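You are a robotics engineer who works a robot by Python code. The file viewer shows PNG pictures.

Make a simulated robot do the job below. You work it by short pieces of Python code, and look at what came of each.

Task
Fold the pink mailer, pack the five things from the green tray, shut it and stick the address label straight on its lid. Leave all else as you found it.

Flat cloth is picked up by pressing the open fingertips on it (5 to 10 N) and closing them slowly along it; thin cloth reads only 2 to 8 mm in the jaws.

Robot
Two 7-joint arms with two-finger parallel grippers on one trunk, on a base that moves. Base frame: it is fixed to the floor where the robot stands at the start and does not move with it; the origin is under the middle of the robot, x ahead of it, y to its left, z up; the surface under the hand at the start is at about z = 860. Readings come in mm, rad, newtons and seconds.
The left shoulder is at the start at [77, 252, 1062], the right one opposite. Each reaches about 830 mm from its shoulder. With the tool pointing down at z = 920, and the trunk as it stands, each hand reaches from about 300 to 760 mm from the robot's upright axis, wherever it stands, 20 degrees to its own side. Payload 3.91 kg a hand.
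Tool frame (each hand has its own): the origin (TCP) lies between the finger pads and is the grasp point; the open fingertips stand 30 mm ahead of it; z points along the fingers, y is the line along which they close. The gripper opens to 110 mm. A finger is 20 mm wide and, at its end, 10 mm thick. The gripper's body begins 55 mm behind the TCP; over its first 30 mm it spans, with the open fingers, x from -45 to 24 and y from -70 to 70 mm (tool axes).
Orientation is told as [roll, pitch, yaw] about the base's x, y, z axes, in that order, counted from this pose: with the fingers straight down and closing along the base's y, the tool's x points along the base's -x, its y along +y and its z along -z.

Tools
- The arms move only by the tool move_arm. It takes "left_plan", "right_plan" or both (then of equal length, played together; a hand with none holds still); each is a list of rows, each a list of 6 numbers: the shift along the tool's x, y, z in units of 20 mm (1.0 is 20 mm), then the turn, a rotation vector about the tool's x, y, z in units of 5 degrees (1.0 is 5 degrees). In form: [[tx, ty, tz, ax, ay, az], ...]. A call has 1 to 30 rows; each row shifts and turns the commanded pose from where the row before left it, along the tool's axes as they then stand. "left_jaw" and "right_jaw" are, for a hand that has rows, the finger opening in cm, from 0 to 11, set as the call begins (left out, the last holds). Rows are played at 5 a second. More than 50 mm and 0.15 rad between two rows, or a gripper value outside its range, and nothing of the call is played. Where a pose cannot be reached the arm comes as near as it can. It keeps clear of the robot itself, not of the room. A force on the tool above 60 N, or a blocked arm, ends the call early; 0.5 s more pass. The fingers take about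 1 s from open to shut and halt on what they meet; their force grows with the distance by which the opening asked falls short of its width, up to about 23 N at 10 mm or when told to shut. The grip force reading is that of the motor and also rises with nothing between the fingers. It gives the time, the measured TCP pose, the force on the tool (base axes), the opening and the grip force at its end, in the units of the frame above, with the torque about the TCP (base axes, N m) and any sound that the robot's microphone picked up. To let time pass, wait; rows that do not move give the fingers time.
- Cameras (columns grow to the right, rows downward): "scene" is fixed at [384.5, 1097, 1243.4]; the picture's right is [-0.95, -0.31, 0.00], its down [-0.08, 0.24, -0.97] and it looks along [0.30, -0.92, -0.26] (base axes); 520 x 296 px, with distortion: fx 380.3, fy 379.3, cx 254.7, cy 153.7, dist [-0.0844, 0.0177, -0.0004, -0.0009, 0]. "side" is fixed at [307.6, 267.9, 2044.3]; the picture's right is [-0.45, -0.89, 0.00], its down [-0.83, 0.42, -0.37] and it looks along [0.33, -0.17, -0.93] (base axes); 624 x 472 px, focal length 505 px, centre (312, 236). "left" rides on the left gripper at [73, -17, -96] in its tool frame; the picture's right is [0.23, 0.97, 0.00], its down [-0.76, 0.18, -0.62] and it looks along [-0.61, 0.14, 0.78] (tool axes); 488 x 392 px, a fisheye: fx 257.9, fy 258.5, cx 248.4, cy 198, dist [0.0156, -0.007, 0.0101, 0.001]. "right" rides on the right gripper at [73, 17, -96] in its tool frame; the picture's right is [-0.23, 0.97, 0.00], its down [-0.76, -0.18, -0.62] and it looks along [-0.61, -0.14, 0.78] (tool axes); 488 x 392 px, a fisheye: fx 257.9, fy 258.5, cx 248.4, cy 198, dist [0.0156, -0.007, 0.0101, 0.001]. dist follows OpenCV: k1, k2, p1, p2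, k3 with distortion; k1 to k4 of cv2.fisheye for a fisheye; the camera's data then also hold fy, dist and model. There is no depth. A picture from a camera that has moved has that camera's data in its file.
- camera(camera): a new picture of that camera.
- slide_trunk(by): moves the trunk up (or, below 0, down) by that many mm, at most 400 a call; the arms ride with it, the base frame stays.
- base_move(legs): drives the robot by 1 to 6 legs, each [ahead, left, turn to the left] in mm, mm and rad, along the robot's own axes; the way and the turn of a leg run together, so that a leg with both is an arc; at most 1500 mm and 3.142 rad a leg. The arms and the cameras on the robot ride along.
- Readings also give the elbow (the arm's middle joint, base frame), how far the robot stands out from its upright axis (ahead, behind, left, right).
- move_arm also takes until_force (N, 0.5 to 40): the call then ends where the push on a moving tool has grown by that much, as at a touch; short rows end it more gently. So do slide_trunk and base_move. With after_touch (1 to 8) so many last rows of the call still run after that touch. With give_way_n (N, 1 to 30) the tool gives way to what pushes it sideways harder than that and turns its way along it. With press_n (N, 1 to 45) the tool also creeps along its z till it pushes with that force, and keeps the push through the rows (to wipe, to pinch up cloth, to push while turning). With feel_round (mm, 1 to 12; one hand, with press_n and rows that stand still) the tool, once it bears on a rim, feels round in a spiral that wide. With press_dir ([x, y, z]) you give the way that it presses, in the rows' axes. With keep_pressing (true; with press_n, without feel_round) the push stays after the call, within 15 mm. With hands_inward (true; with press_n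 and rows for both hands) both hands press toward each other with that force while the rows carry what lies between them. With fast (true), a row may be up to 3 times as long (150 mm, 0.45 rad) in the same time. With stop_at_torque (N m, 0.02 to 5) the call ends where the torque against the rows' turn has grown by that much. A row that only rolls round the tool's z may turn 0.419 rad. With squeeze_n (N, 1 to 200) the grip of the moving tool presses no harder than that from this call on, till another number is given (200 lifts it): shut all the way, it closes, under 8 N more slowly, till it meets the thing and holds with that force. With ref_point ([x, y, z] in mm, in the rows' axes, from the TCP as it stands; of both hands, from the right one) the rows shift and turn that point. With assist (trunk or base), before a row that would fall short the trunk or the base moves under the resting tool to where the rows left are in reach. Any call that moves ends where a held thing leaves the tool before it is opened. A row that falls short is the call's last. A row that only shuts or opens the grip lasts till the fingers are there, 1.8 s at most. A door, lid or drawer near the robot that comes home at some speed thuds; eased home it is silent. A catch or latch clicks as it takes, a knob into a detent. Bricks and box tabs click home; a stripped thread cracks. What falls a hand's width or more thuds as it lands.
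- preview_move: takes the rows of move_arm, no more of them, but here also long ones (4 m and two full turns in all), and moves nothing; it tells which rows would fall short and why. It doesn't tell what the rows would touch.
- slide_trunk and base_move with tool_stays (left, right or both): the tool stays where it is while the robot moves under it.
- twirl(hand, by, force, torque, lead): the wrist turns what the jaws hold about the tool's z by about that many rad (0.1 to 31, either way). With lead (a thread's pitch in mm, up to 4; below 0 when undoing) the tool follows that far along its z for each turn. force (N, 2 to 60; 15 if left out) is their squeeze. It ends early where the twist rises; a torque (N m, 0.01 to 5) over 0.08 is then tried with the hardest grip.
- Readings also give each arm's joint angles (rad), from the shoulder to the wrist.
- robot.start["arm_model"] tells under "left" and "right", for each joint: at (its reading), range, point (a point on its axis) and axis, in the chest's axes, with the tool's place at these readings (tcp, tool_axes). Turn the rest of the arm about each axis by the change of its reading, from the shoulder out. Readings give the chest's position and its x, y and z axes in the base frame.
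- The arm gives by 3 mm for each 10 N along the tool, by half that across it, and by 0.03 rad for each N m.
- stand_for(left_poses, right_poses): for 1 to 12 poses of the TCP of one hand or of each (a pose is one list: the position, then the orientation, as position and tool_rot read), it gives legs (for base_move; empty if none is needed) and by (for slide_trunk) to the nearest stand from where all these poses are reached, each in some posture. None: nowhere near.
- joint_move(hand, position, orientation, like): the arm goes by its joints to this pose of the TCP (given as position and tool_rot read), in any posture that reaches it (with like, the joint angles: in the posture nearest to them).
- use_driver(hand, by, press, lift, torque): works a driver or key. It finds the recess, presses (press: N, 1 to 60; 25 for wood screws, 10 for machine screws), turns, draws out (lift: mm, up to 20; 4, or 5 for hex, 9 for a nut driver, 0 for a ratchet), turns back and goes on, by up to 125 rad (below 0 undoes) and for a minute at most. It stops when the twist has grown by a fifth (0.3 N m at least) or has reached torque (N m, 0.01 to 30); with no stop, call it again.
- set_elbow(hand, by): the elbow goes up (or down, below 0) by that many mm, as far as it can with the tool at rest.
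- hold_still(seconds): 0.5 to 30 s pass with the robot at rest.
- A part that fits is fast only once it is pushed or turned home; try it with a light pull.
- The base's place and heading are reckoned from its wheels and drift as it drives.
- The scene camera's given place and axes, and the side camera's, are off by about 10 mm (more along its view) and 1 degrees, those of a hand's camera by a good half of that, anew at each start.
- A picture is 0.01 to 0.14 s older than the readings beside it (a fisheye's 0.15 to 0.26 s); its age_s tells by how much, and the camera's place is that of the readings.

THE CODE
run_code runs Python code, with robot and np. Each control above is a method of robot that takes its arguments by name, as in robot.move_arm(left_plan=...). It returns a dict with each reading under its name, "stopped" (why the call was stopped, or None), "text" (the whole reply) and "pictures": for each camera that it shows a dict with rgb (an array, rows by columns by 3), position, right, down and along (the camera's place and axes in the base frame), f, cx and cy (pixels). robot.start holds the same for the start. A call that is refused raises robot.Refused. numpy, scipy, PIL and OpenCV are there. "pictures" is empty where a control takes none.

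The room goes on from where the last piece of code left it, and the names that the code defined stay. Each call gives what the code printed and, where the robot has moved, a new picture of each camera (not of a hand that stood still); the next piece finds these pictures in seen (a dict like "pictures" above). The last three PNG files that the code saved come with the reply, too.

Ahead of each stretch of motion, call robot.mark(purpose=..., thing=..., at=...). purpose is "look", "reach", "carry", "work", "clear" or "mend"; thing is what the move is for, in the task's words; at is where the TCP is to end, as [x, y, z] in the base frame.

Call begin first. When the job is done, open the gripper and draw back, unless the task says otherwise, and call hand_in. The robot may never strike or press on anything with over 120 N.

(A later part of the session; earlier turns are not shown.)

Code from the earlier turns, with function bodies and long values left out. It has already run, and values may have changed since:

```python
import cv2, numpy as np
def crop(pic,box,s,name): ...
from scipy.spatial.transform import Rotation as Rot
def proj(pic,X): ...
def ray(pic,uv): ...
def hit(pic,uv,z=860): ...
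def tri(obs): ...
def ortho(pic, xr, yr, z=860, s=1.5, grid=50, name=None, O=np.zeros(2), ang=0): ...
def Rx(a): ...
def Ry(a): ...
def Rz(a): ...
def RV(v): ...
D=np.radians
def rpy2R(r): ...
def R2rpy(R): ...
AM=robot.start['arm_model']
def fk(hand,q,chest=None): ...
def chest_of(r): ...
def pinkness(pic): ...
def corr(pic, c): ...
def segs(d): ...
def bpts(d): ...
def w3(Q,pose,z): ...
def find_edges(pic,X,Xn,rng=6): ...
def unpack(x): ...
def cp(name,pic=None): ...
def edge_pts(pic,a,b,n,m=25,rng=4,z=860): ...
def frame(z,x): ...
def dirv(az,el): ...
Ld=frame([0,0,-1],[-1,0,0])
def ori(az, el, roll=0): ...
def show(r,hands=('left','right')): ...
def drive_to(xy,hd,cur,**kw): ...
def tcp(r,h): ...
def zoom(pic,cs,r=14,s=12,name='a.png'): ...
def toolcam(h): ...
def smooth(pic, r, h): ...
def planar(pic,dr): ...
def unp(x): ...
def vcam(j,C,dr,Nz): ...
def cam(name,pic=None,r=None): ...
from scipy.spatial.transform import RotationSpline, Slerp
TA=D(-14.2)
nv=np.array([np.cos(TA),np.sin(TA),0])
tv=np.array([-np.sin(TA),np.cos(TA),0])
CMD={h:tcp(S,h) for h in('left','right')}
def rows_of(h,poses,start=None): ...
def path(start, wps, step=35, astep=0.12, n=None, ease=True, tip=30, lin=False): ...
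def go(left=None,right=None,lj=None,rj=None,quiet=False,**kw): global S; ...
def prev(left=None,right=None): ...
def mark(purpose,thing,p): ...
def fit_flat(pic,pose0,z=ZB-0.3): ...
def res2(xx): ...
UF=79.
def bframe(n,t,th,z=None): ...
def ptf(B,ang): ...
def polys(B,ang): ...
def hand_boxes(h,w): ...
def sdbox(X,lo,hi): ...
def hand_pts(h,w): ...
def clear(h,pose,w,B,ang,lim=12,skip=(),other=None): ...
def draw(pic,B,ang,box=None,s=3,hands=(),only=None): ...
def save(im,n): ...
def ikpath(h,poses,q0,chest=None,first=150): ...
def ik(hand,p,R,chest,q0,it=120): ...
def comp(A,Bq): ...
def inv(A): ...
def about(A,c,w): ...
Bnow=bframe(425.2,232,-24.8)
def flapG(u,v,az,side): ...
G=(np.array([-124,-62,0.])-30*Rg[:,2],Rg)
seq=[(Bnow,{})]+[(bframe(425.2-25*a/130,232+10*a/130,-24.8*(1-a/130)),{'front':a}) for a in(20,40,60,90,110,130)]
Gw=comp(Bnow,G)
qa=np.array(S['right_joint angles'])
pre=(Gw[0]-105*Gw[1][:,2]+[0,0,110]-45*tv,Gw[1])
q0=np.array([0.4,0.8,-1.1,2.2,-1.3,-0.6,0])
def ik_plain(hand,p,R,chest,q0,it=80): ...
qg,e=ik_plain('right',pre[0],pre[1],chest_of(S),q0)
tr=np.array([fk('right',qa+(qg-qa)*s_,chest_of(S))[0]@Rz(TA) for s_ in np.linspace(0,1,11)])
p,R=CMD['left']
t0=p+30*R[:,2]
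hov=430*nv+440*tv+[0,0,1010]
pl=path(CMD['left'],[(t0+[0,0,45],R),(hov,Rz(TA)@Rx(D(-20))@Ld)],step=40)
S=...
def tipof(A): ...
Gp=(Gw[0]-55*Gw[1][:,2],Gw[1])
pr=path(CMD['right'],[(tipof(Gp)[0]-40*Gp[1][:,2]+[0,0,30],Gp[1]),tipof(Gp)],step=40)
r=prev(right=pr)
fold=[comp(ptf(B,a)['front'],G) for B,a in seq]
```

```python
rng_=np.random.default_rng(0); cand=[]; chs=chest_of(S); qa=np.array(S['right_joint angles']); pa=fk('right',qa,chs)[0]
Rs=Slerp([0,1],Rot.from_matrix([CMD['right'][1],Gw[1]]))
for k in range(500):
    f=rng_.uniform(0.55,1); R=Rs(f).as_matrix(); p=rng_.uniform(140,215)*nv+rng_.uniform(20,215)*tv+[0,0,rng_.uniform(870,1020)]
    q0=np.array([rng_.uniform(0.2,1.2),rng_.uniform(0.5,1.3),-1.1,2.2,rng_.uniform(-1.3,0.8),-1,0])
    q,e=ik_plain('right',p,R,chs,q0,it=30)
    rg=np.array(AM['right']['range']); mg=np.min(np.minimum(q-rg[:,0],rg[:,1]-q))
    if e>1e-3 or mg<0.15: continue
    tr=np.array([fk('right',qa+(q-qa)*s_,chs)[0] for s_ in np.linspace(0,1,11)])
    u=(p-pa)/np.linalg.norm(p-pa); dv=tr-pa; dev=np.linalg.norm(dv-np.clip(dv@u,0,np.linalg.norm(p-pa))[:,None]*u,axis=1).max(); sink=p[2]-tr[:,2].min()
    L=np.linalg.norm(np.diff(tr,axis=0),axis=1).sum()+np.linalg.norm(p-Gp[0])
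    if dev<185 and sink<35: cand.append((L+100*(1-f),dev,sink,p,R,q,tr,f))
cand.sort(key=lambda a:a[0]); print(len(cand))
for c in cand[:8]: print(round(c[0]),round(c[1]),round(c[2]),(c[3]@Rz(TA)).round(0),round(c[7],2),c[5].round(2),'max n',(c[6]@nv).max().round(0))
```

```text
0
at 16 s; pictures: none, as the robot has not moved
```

```python
cand=[]; rg=np.array(AM['right']['range'])
for k in range(900):
    f=rng_.uniform(0.15,1); R=Rs(f).as_matrix(); p=rng_.uniform(130,250)*nv+rng_.uniform(-120,120)*tv+[0,0,rng_.uniform(860,1080)]
    q0=np.array([rng_.uniform(0.2,1.4),rng_.uniform(0.6,1.6),rng_.uniform(-1.3,-0.3),2.1,rng_.uniform(-1.0,1.5),-1.1,0])
    q,e=ik_plain('right',p,R,chs,q0,it=25)
    mg=np.min(np.minimum(q-rg[:,0],rg[:,1]-q))
    if e>1e-3 or mg<0.12 or q[1]>1.45 or q[2]>-0.3: continue
    tr=np.array([fk('right',qa+(q-qa)*s_,chs)[0] for s_ in np.linspace(0,1,9)])
    u=(p-pa)/np.linalg.norm(p-pa); dv=tr-pa; dev=np.linalg.norm(dv-np.clip(dv@u,0,np.linalg.norm(p-pa))[:,None]*u,axis=1).max(); sink=p[2]-tr[:,2].min()
    L=np.linalg.norm(np.diff(tr,axis=0),axis=1).sum()+np.linalg.norm(p-Gp[0])
    if dev<185 and sink<35: cand.append((L+100*(1-f),dev,sink,p,R,q,tr,f))
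cand.sort(key=lambda a:a[0]); print(len(cand))
for c in cand[:12]: print(round(c[0]),round(c[1]),round(c[2]),(c[3]@Rz(TA)).round(0),round(c[7],2),c[5].round(2),'max n',(c[6]@nv).max().round(0))
```

```text
41
704 93 0 [224. -85. 972.] 0.17 [ 1.13  1.13 -0.76  2.3   1.07 -1.83  0.72] max n 224.0
705 114 0 [217. -49. 929.] 0.25 [ 1.11  1.05 -0.96  2.38  0.76 -1.8   0.76] max n 217.0
719 93 0 [248. -94. 906.] 0.61 [ 0.26  0.94 -0.39  2.39 -0.17 -1.31  0.05] max n 248.0
720 86 0 [ 225. -108.  969.] 0.16 [ 1.16  1.22 -0.81  2.27  1.11 -1.73  0.69] max n 225.0
729 135 2 [240. -30. 892.] 0.51 [ 0.46  0.71 -0.58  2.38 -0.16 -1.64  0.06] max n 240.0
729 131 0 [231. -85. 934.] 0.89 [ 0.13  1.23 -0.56  2.38 -0.83 -1.01  0.34] max n 261.0
730 101 0 [239. -90. 931.] 0.31 [ 0.91  1.11 -0.75  2.35  0.64 -1.71  0.54] max n 239.0
731 132 0 [235. -87. 935.] 0.91 [ 0.08  1.22 -0.5   2.35 -0.89 -0.95  0.34] max n 270.0
735 108 0 [183. -57. 874.] 0.19 [ 0.8   1.06 -0.8   2.37  0.7  -1.73  0.78] max n 183.0
736 146 6 [237. -25. 883.] 0.65 [ 0.34  0.77 -0.65  2.37 -0.43 -1.38  0.03] max n 238.0
739 80 0 [ 196. -111.  891.] 0.24 [ 0.47  1.05 -0.36  2.37  0.62 -1.71  0.48] max n 196.0
742 120 0 [207. -52. 879.] 0.26 [ 1.16  1.1  -1.22  2.36  0.63 -1.64  0.85] max n 207.0
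at 16 s; pictures: none, as the robot has not moved
```

```python
R=Rs(0.3).as_matrix(); p=215*nv-60*tv+[0,0,955]
q,e=ik_plain('right',p,R,chs,[1.05,1.1,-0.9,2.3,0.75,-1.7,0.7]); print(q.round(2),e)
tr=np.array([fk('right',qa+(q-qa)*s_,chs)[0]@Rz(TA) for s_ in np.linspace(0,1,9)]); print(tr.round(0).tolist())
assert e<1e-3 and tr[:,0].max()<245 and tr[:,2].min()>920
mark('reach','pink mailer front wall',Gw[0])
S=robot.joint_move(hand='right',position=[float(a) for a in p],orientation=[float(a) for a in R2rpy(R)],like=[float(a) for a in q]); show(S)
CMD['right']=(p,R); print((tcp(S,'right')[0]-p).round(1),S['right_elbow'])
pr=path(CMD['right'],[(195*nv+130*tv+[0,0,935],Rs(0.85).as_matrix()),(tipof(Gp)[0]-15*Gp[1][:,2]+[0,0,8],Gp[1]),tipof(Gp)],step=40); print(len(pr))
prev(right=pr+[Gw]+fold[1:])
for i,(pz,o) in enumerate(zip(pr,ikpath('right',pr,S['right_joint angles'],first=25))): print(i,o[0].round(1),round(o[1],1),round(o[2],2),clear('right',pz,40,Bnow,{},lim=20)[:2])
```

```text
[ 1.1   1.09 -0.91  2.45  0.73 -1.83  0.69] 2.045907775719167e-15
[[133.0, -46.0, 1149.0], [139.0, -95.0, 1127.0], [142.0, -131.0, 1099.0], [146.0, -153.0, 1065.0], [154.0, -159.0, 1031.0], [165.0, -151.0, 1001.0], [180.0, -131.0, 976.0], [198.0, -99.0, 960.0], [215.0, -60.0, 955.0]]
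t 19.6 stopped None
  left [ 527.9  330.9 1035.4] [-19.8   0.5 -14.4] F [0.4, -1.0, 0.8] T [-0.02, -0.01, -0.01] w 39.6 g 0.1 q [ 1.9   0.57 -1.4   1.18 -1.37  1.51 -2.54]
  right [ 192.9 -109.5  954. ] [-24.5 -16.8  12.2] F [-0.6, 0.7, -0.3] T [0.04, -0.02, 0.0] w 110.0 g 0.1 q [ 1.08  1.08 -0.87  2.45  0.73 -1.84  0.67]
[-0.8  1.4 -1. ] [-70.5, -273.1, 1061.4]
16
right hand would fall short: row 3, 4, 5, 6, 7, 8, 9, 10, 11, 12, 13, 14, 15 (row 3: joint 4 at its end (1 is at the shoulder); short by 16.0 mm and 0.105 rad; another posture of the arm reaches the last pose; with assist the robot looks for a place from which the rows are in reach)
0 [ 1.3  1.1 -1.1  2.5  0.7 -1.8  0.8] 0.0 0.04 []
1 [ 1.4  1.1 -1.3  2.5  0.7 -1.8  0.8] 0.7 0.0 []
2 [ 1.5  1.1 -1.5  2.5  0.5 -1.8  0.9] 18.3 0.0 []
3 [ 1.6  1.  -1.7  2.5  0.4 -1.9  0.9] 31.2 0.0 []
4 [ 1.6  0.9 -1.7  2.5  0.3 -1.9  0.9] 38.1 0.0 []
5 [ 1.5  0.9 -1.8  2.5  0.1 -2.   0.8] 37.6 0.0 []
6 [ 1.3  0.8 -1.7  2.5 -0.1 -2.   0.6] 29.5 0.0 []
7 [ 0.9  0.7 -1.4  2.5 -0.5 -2.   0.2] 25.4 0.0 []
8 [ 0.5  0.6 -1.1  2.5 -0.8 -1.8 -0.1] 14.1 0.0 []
9 [ 0.3  0.5 -1.   2.5 -0.9 -1.5 -0.3] 0.0 0.0 []
10 [ 0.2  0.4 -0.9  2.5 -1.1 -1.3 -0.4] 0.0 0.05 []
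11 [ 0.2  0.4 -1.   2.4 -1.2 -1.2 -0.4] 0.0 0.12 []
12 [ 0.2  0.3 -1.   2.3 -1.3 -1.1 -0.3] 0.0 0.26 []
13 [ 0.2  0.3 -1.   2.1 -1.4 -1.  -0.2] 0.0 0.42 []
14 [ 0.3  0.3 -1.   2.  -1.4 -1.  -0.1] 0.0 0.52 []
15 [ 0.3  0.3 -1.   2.  -1.4 -1.  -0.1] 0.0 0.56 []
at 20 s; pictures: scene, right, side
```

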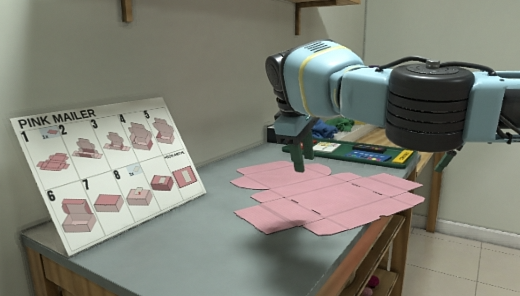

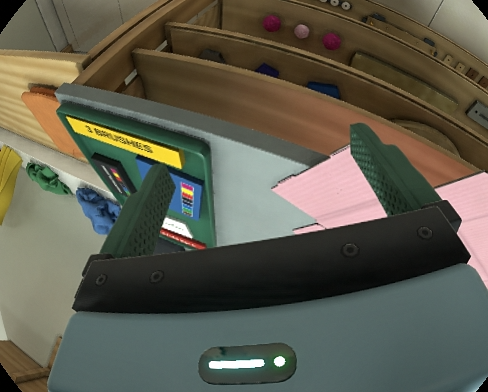

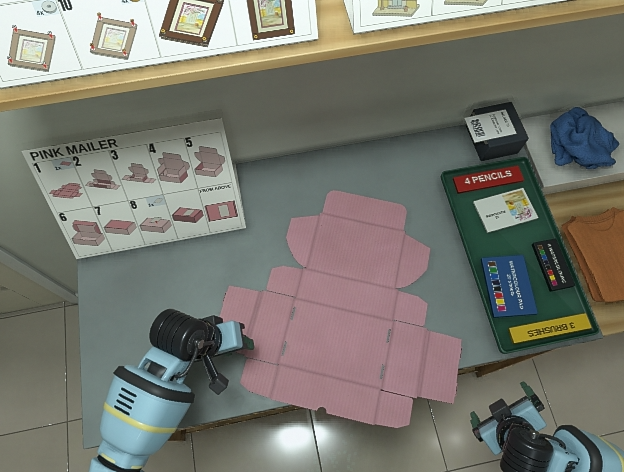

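```python
def try_path(h,pl,w,B,ang,skip=(),other=None,lim=15,every=1):
    for i,(pz,o) in enumerate(zip(pl,ikpath(h,pl,S[h+'_joint angles'],first=25))):
        if i%every==0 or i==len(pl)-1:
            a=ang(i) if callable(ang) else ang; b=B(i) if callable(B) else B
            print(i,(tipof(pz)[0]@Rz(TA)).round(0),o[0].round(1),round(o[1],1),round(o[2],2),clear(h,pz,w,b,a,lim=lim,skip=skip,other=other)[:3])
pr=path(CMD['right'],[(275*nv+45*tv+[0,0,925],Rs(0.55).as_matrix()),(250*nv+160*tv+[0,0,912],Rs(0.85).as_matrix()),(tipof(Gp)[0]-8*Gp[1][:,2]+[0,0,12]-6*tv,Gp[1]),tipof(Gp)],step=40); print(len(pr))
prev(right=pr+[Gw]+fold[1:])
try_path('right',pr,30,Bnow,{},lim=25)
```

```text
16
every row is in reach
0 [233. -59. 929.] [ 1.3  1.1 -1.1  2.5  0.7 -1.8  0.8] 0.0 0.06 []
1 [245. -41. 929.] [ 1.5  1.1 -1.4  2.4  0.7 -1.8  0.8] 0.0 0.07 []
2 [259. -17. 928.] [ 1.6  1.  -1.6  2.4  0.6 -1.8  0.9] 0.0 0.09 []
3 [270.   6. 927.] [ 1.7  0.9 -1.7  2.4  0.5 -1.8  0.9] 0.0 0.11 []
4 [275.  28. 926.] [ 1.7  0.8 -1.8  2.4  0.4 -1.8  0.9] 0.0 0.12 []
5 [274.  49. 925.] [ 1.7  0.7 -1.9  2.4  0.3 -1.9  0.9] 0.0 0.13 []
6 [271.  68. 924.] [ 1.7  0.6 -1.9  2.4  0.2 -1.9  0.9] 0.0 0.06 []
7 [267.  88. 922.] [ 1.6  0.6 -1.9  2.4  0.  -2.   0.7] 0.0 0.0 []
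8 [263. 107. 920.] [ 1.3  0.6 -1.7  2.3 -0.3 -2.   0.5] 0.0 0.01 []
9 [258. 126. 918.] [ 1.   0.5 -1.4  2.3 -0.6 -1.8  0.1] 0.0 0.17 []
10 [253. 146. 915.] [ 0.7  0.5 -1.2  2.3 -0.8 -1.6 -0.1] 0.0 0.25 []
11 [248. 166. 911.] [ 0.5  0.4 -1.1  2.2 -1.  -1.4 -0.2] 0.0 0.3 [(22, 'efR', 'F+'), (22, 'efR', 'f+')]
12 [238. 187. 901.] [ 0.4  0.4 -1.1  2.2 -1.1 -1.3 -0.2] 0.0 0.36 [(13, 'efR', 'f+'), (14, 'front', 'f+'), (21, 'efR', 'F+')]
13 [228. 206. 886.] [ 0.4  0.4 -1.1  2.1 -1.3 -1.2 -0.2] 0.0 0.44 [(7, 'front', 'f+'), (9, 'efR', 'f+')]
14 [224. 217. 871.] [ 0.4  0.3 -1.1  2.  -1.4 -1.1 -0.1] 0.0 0.51 [(14, 'front', 'f+'), (19, 'efR', 'f+')]
15 [232. 223. 861.] [ 0.4  0.3 -1.1  2.  -1.4 -1.1 -0.1] 0.0 0.56 [(17, 'front', 'f+'), (17, 'front', 'f-')]
at 20 s; pictures: scene, side
```

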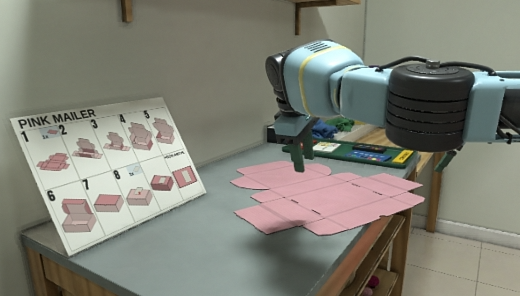

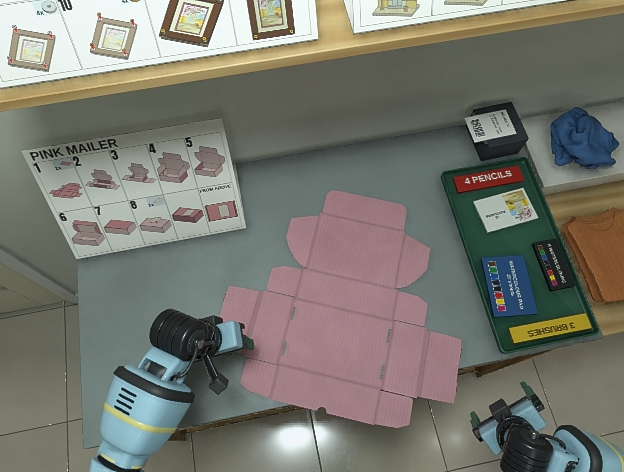

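```python
pr=path(CMD['right'],[(275*nv+45*tv+[0,0,928],Rs(0.55).as_matrix()),(245*nv+165*tv+[0,0,920],Rs(0.85).as_matrix()),(tipof(Gp)[0]-16*Gp[1][:,2]+[0,0,16]-4*tv,Gp[1]),(tipof(Gp)[0]+3*Gp[1][:,2],Gp[1]),tipof(Gw)],step=36); print(len(pr))
r=prev(right=pr)
print([clear('right',pz,30,Bnow,{},lim=11)[:1] for pz in pr])
assert 'every row' in r['text']
mark('reach','pink mailer front wall',Gw[0])
go(right=pr,rj=30)
```

```text
18
every row is in reach
[[], [], [], [], [], [], [], [], [], [], [], [], [], [], [], [], [], []]
right off plan [-0.7 -0.6  0.4] 0.29
t 23.6 stopped None
  right [303.3 154.7 861.7] [-89.8  -0.2  80.9] F [0.0, 0.9, -0.3] T [0.0, -0.01, 0.0] w 29.7 g 0.0 q [ 1.03  0.37 -1.69  1.85 -0.96 -1.52  0.15]
  > right joints allow a turn about the tool's z of: [3.142, -3.84]
at 24 s; pictures: scene, right, side
```

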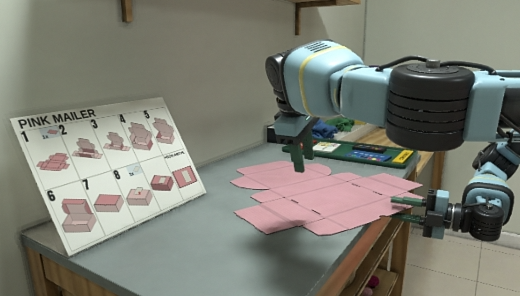

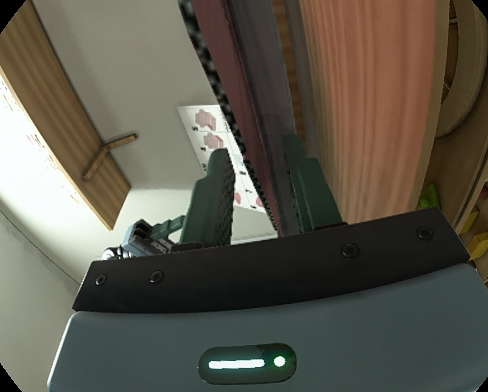

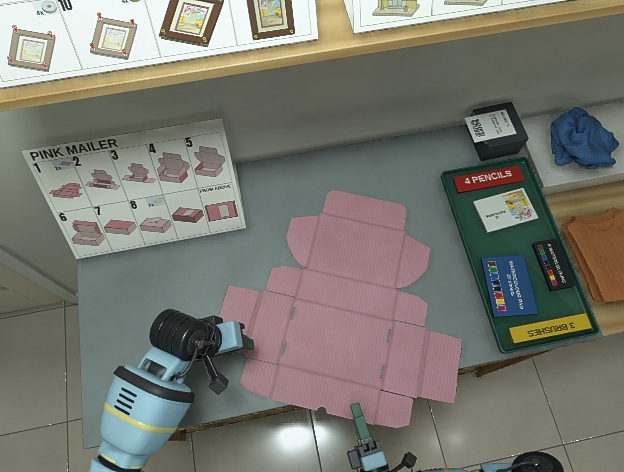

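```python
rc=cam('right',seen['right'],S)
save(draw(rc,Bnow,{},(130,0,400,260),5,[('right',tcp(S,'right'),30)],only=('front','efR','efL','bot')),'a.png')
crop(seen['right'],(130,0,400,260),5,'b.png')
```

```text
at 24 s; pictures: a.png, b.png
```

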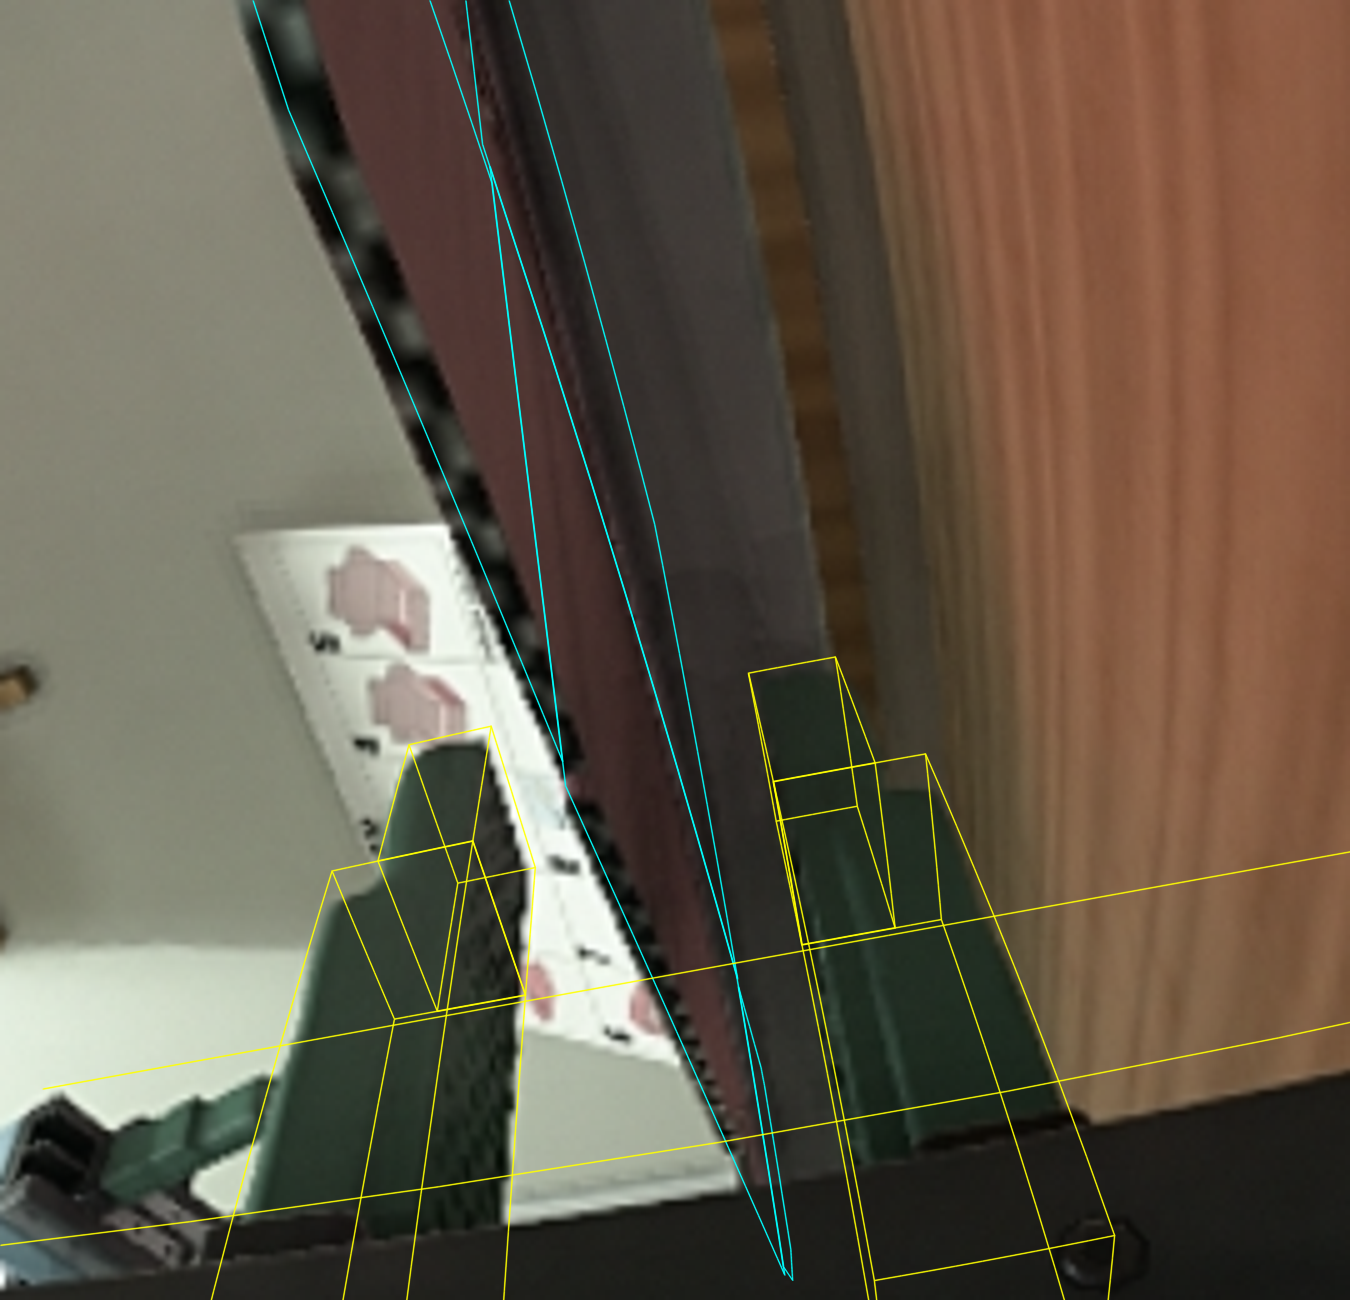

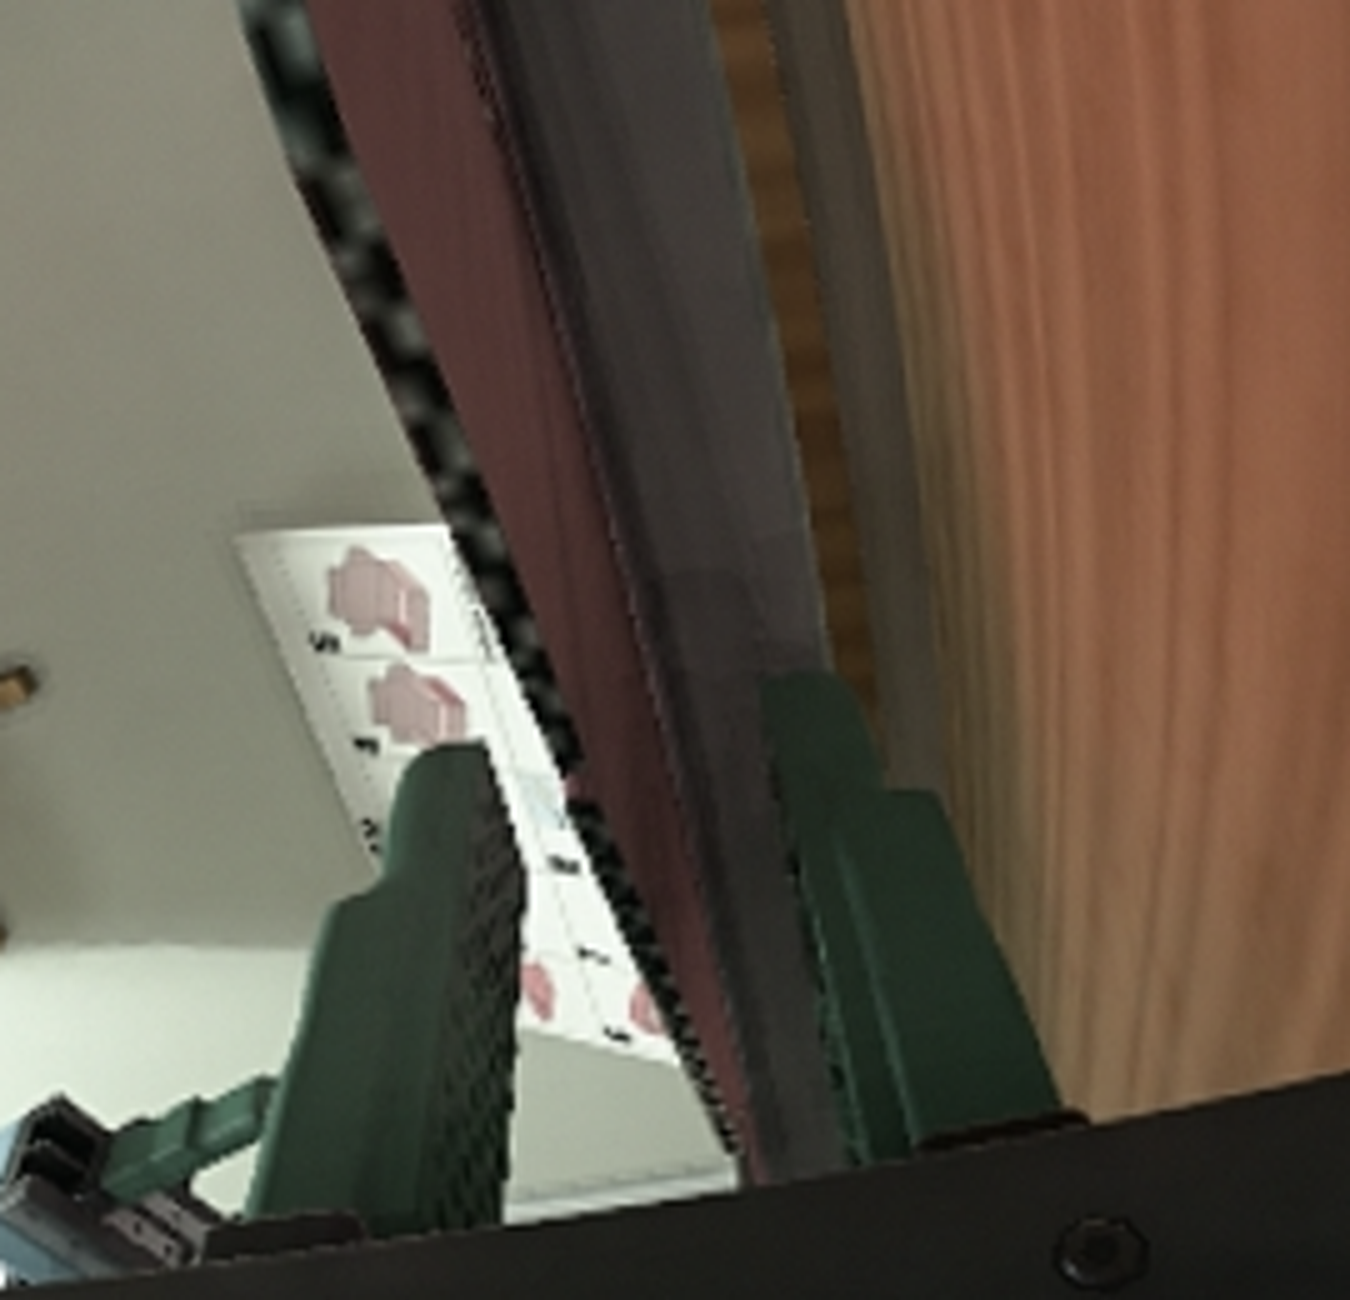

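```python
def ease(n):
    w=np.ones(n); 
    if n>=5: w[0]=w[-1]=0.35; w[1]=w[-2]=0.75
    return np.cumsum(w)/w.sum()
def sst(x): x=np.clip(x,0,1); return x*x*(3-2*x)
mark('work','pink mailer front wall',comp(ptf(bframe(372,250,0),{'front':128})['front'],G)[0])
go(right=[CMD['right']],rj=0)
sq=[]
for s_ in ease(25):
    k=sst((s_-0.15)/0.85); sq.append((bframe(425.2+(372-425.2)*k,232+18*k,-24.8*(1-k)),{'front':128*s_}))
pr=[comp(ptf(B,a)['front'],G) for B,a in sq]
r=prev(right=pr); assert 'every row' in r['text']
go(right=pr+[pr[-1]]*3); Bx,AN=sq[-1]
save(draw(cam('scene'),Bx,AN,(200,70,520,280),4.5),'a.png')
save(draw(cam('side'),Bx,AN,(190,170,520,472),4),'b.png')
```

```text
right off plan [-0.6 -0.6  0.2] 0.23
t 24.1 stopped None
  right [303.4 154.7 861.5] [-90.1   0.2  80.9] F [-0.1, 0.6, 0.1] T [0.01, 0.01, 0.01] w 2.6 g 23.1 q [ 1.03  0.37 -1.7   1.85 -0.96 -1.52  0.14]
  > right joints allow a turn about the tool's z of: [3.142, -3.84]
every row is in reach
right off plan [-1.   0.1  0.4] 0.1
t 29.8 stopped None
  right [367.9  85.5 917.6] [ 42.1 -23.3  56.3] F [-0.1, 0.1, 1.6] T [-0.04, -0.06, -0.05] w 2.6 g 23.1 q [ 1.44  0.28 -0.99  1.    1.75 -1.8  -0.7 ]
  > right joints allow a turn about the tool's z of: [3.665, -2.269]
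at 30 s; pictures: scene, right, side, a.png, b.png
```

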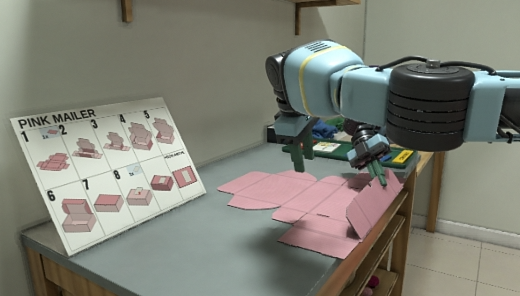

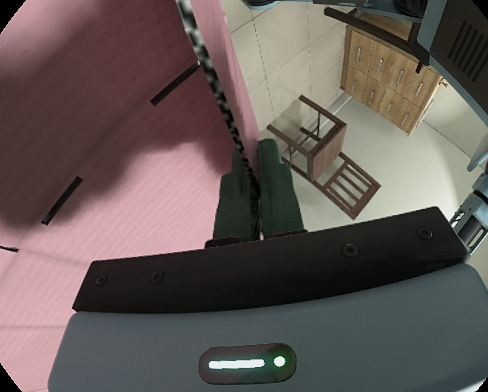

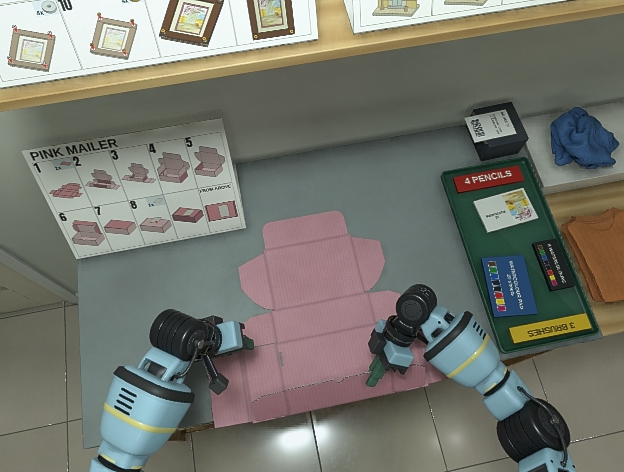

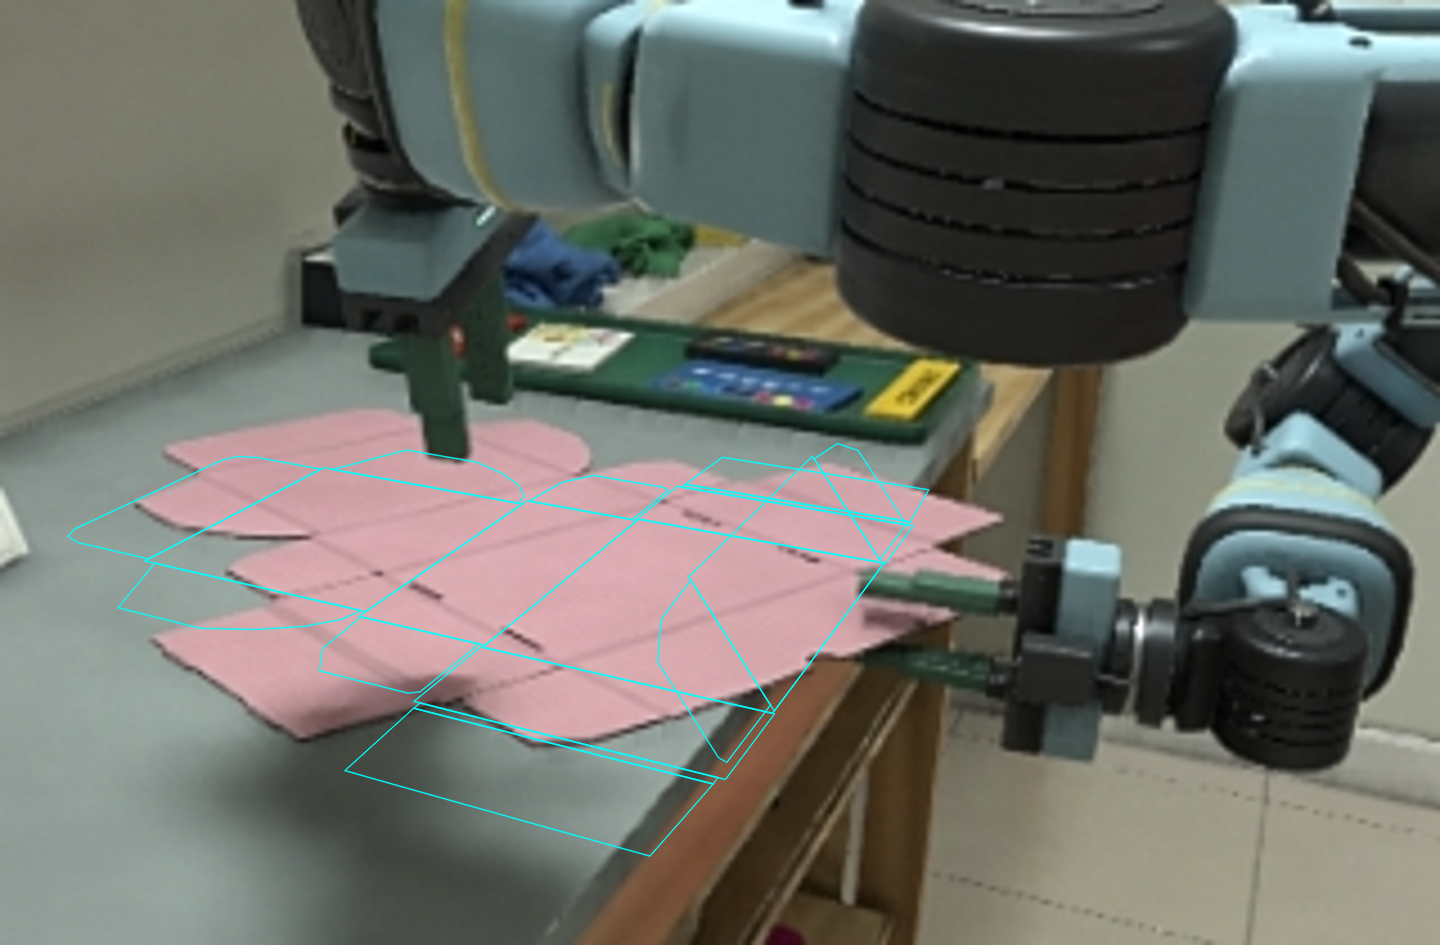

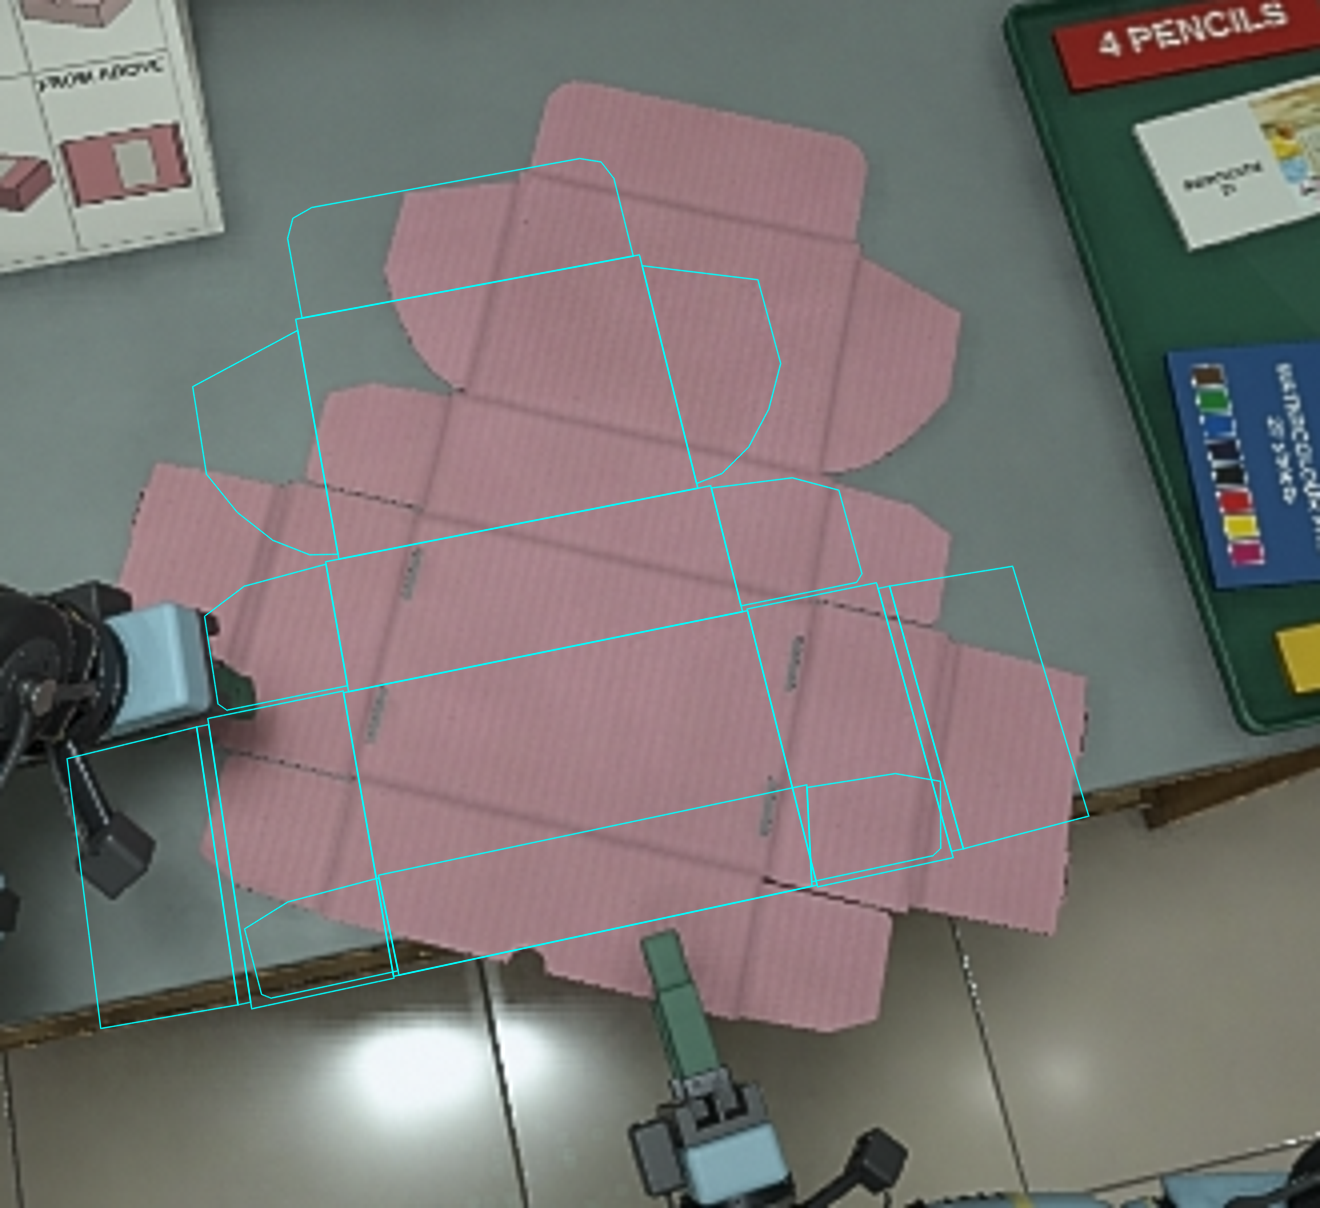

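```python
def look(B,ang,hs=True,sb=(190,170,520,472),cb=(180,60,500,290),third=None,fresh=False):
    pic=(lambda n:robot.camera(camera=n)['pictures'][n]) if fresh else (lambda n:seen[n])
    save(draw(cam('scene',pic('scene')),B,ang,cb,4.3),'a.png'); save(draw(cam('side',pic('side')),B,ang,sb,3.8),'b.png')
    if third: save(draw(cam(third,pic(third),S),B,ang,None,2.8),'c.png')
look(Bx,AN,third='right')
p,R=tcp(S,'right'); F=np.array(S['right_contact_force']); Tq=np.array(S['right_ft_torque']); hinge=Bx[0]+Bx[1]@[-UF,0,0]
print('moment about crease',((Tq+np.cross((p-hinge)/1000,F))@Bx[1]).round(3),'F',(F@Bx[1]).round(1))
```

```text
moment about crease [-0.151 -0.143 -0.056] F [-0.1  0.1  1.6]
at 30 s; pictures: a.png, b.png, c.png
```

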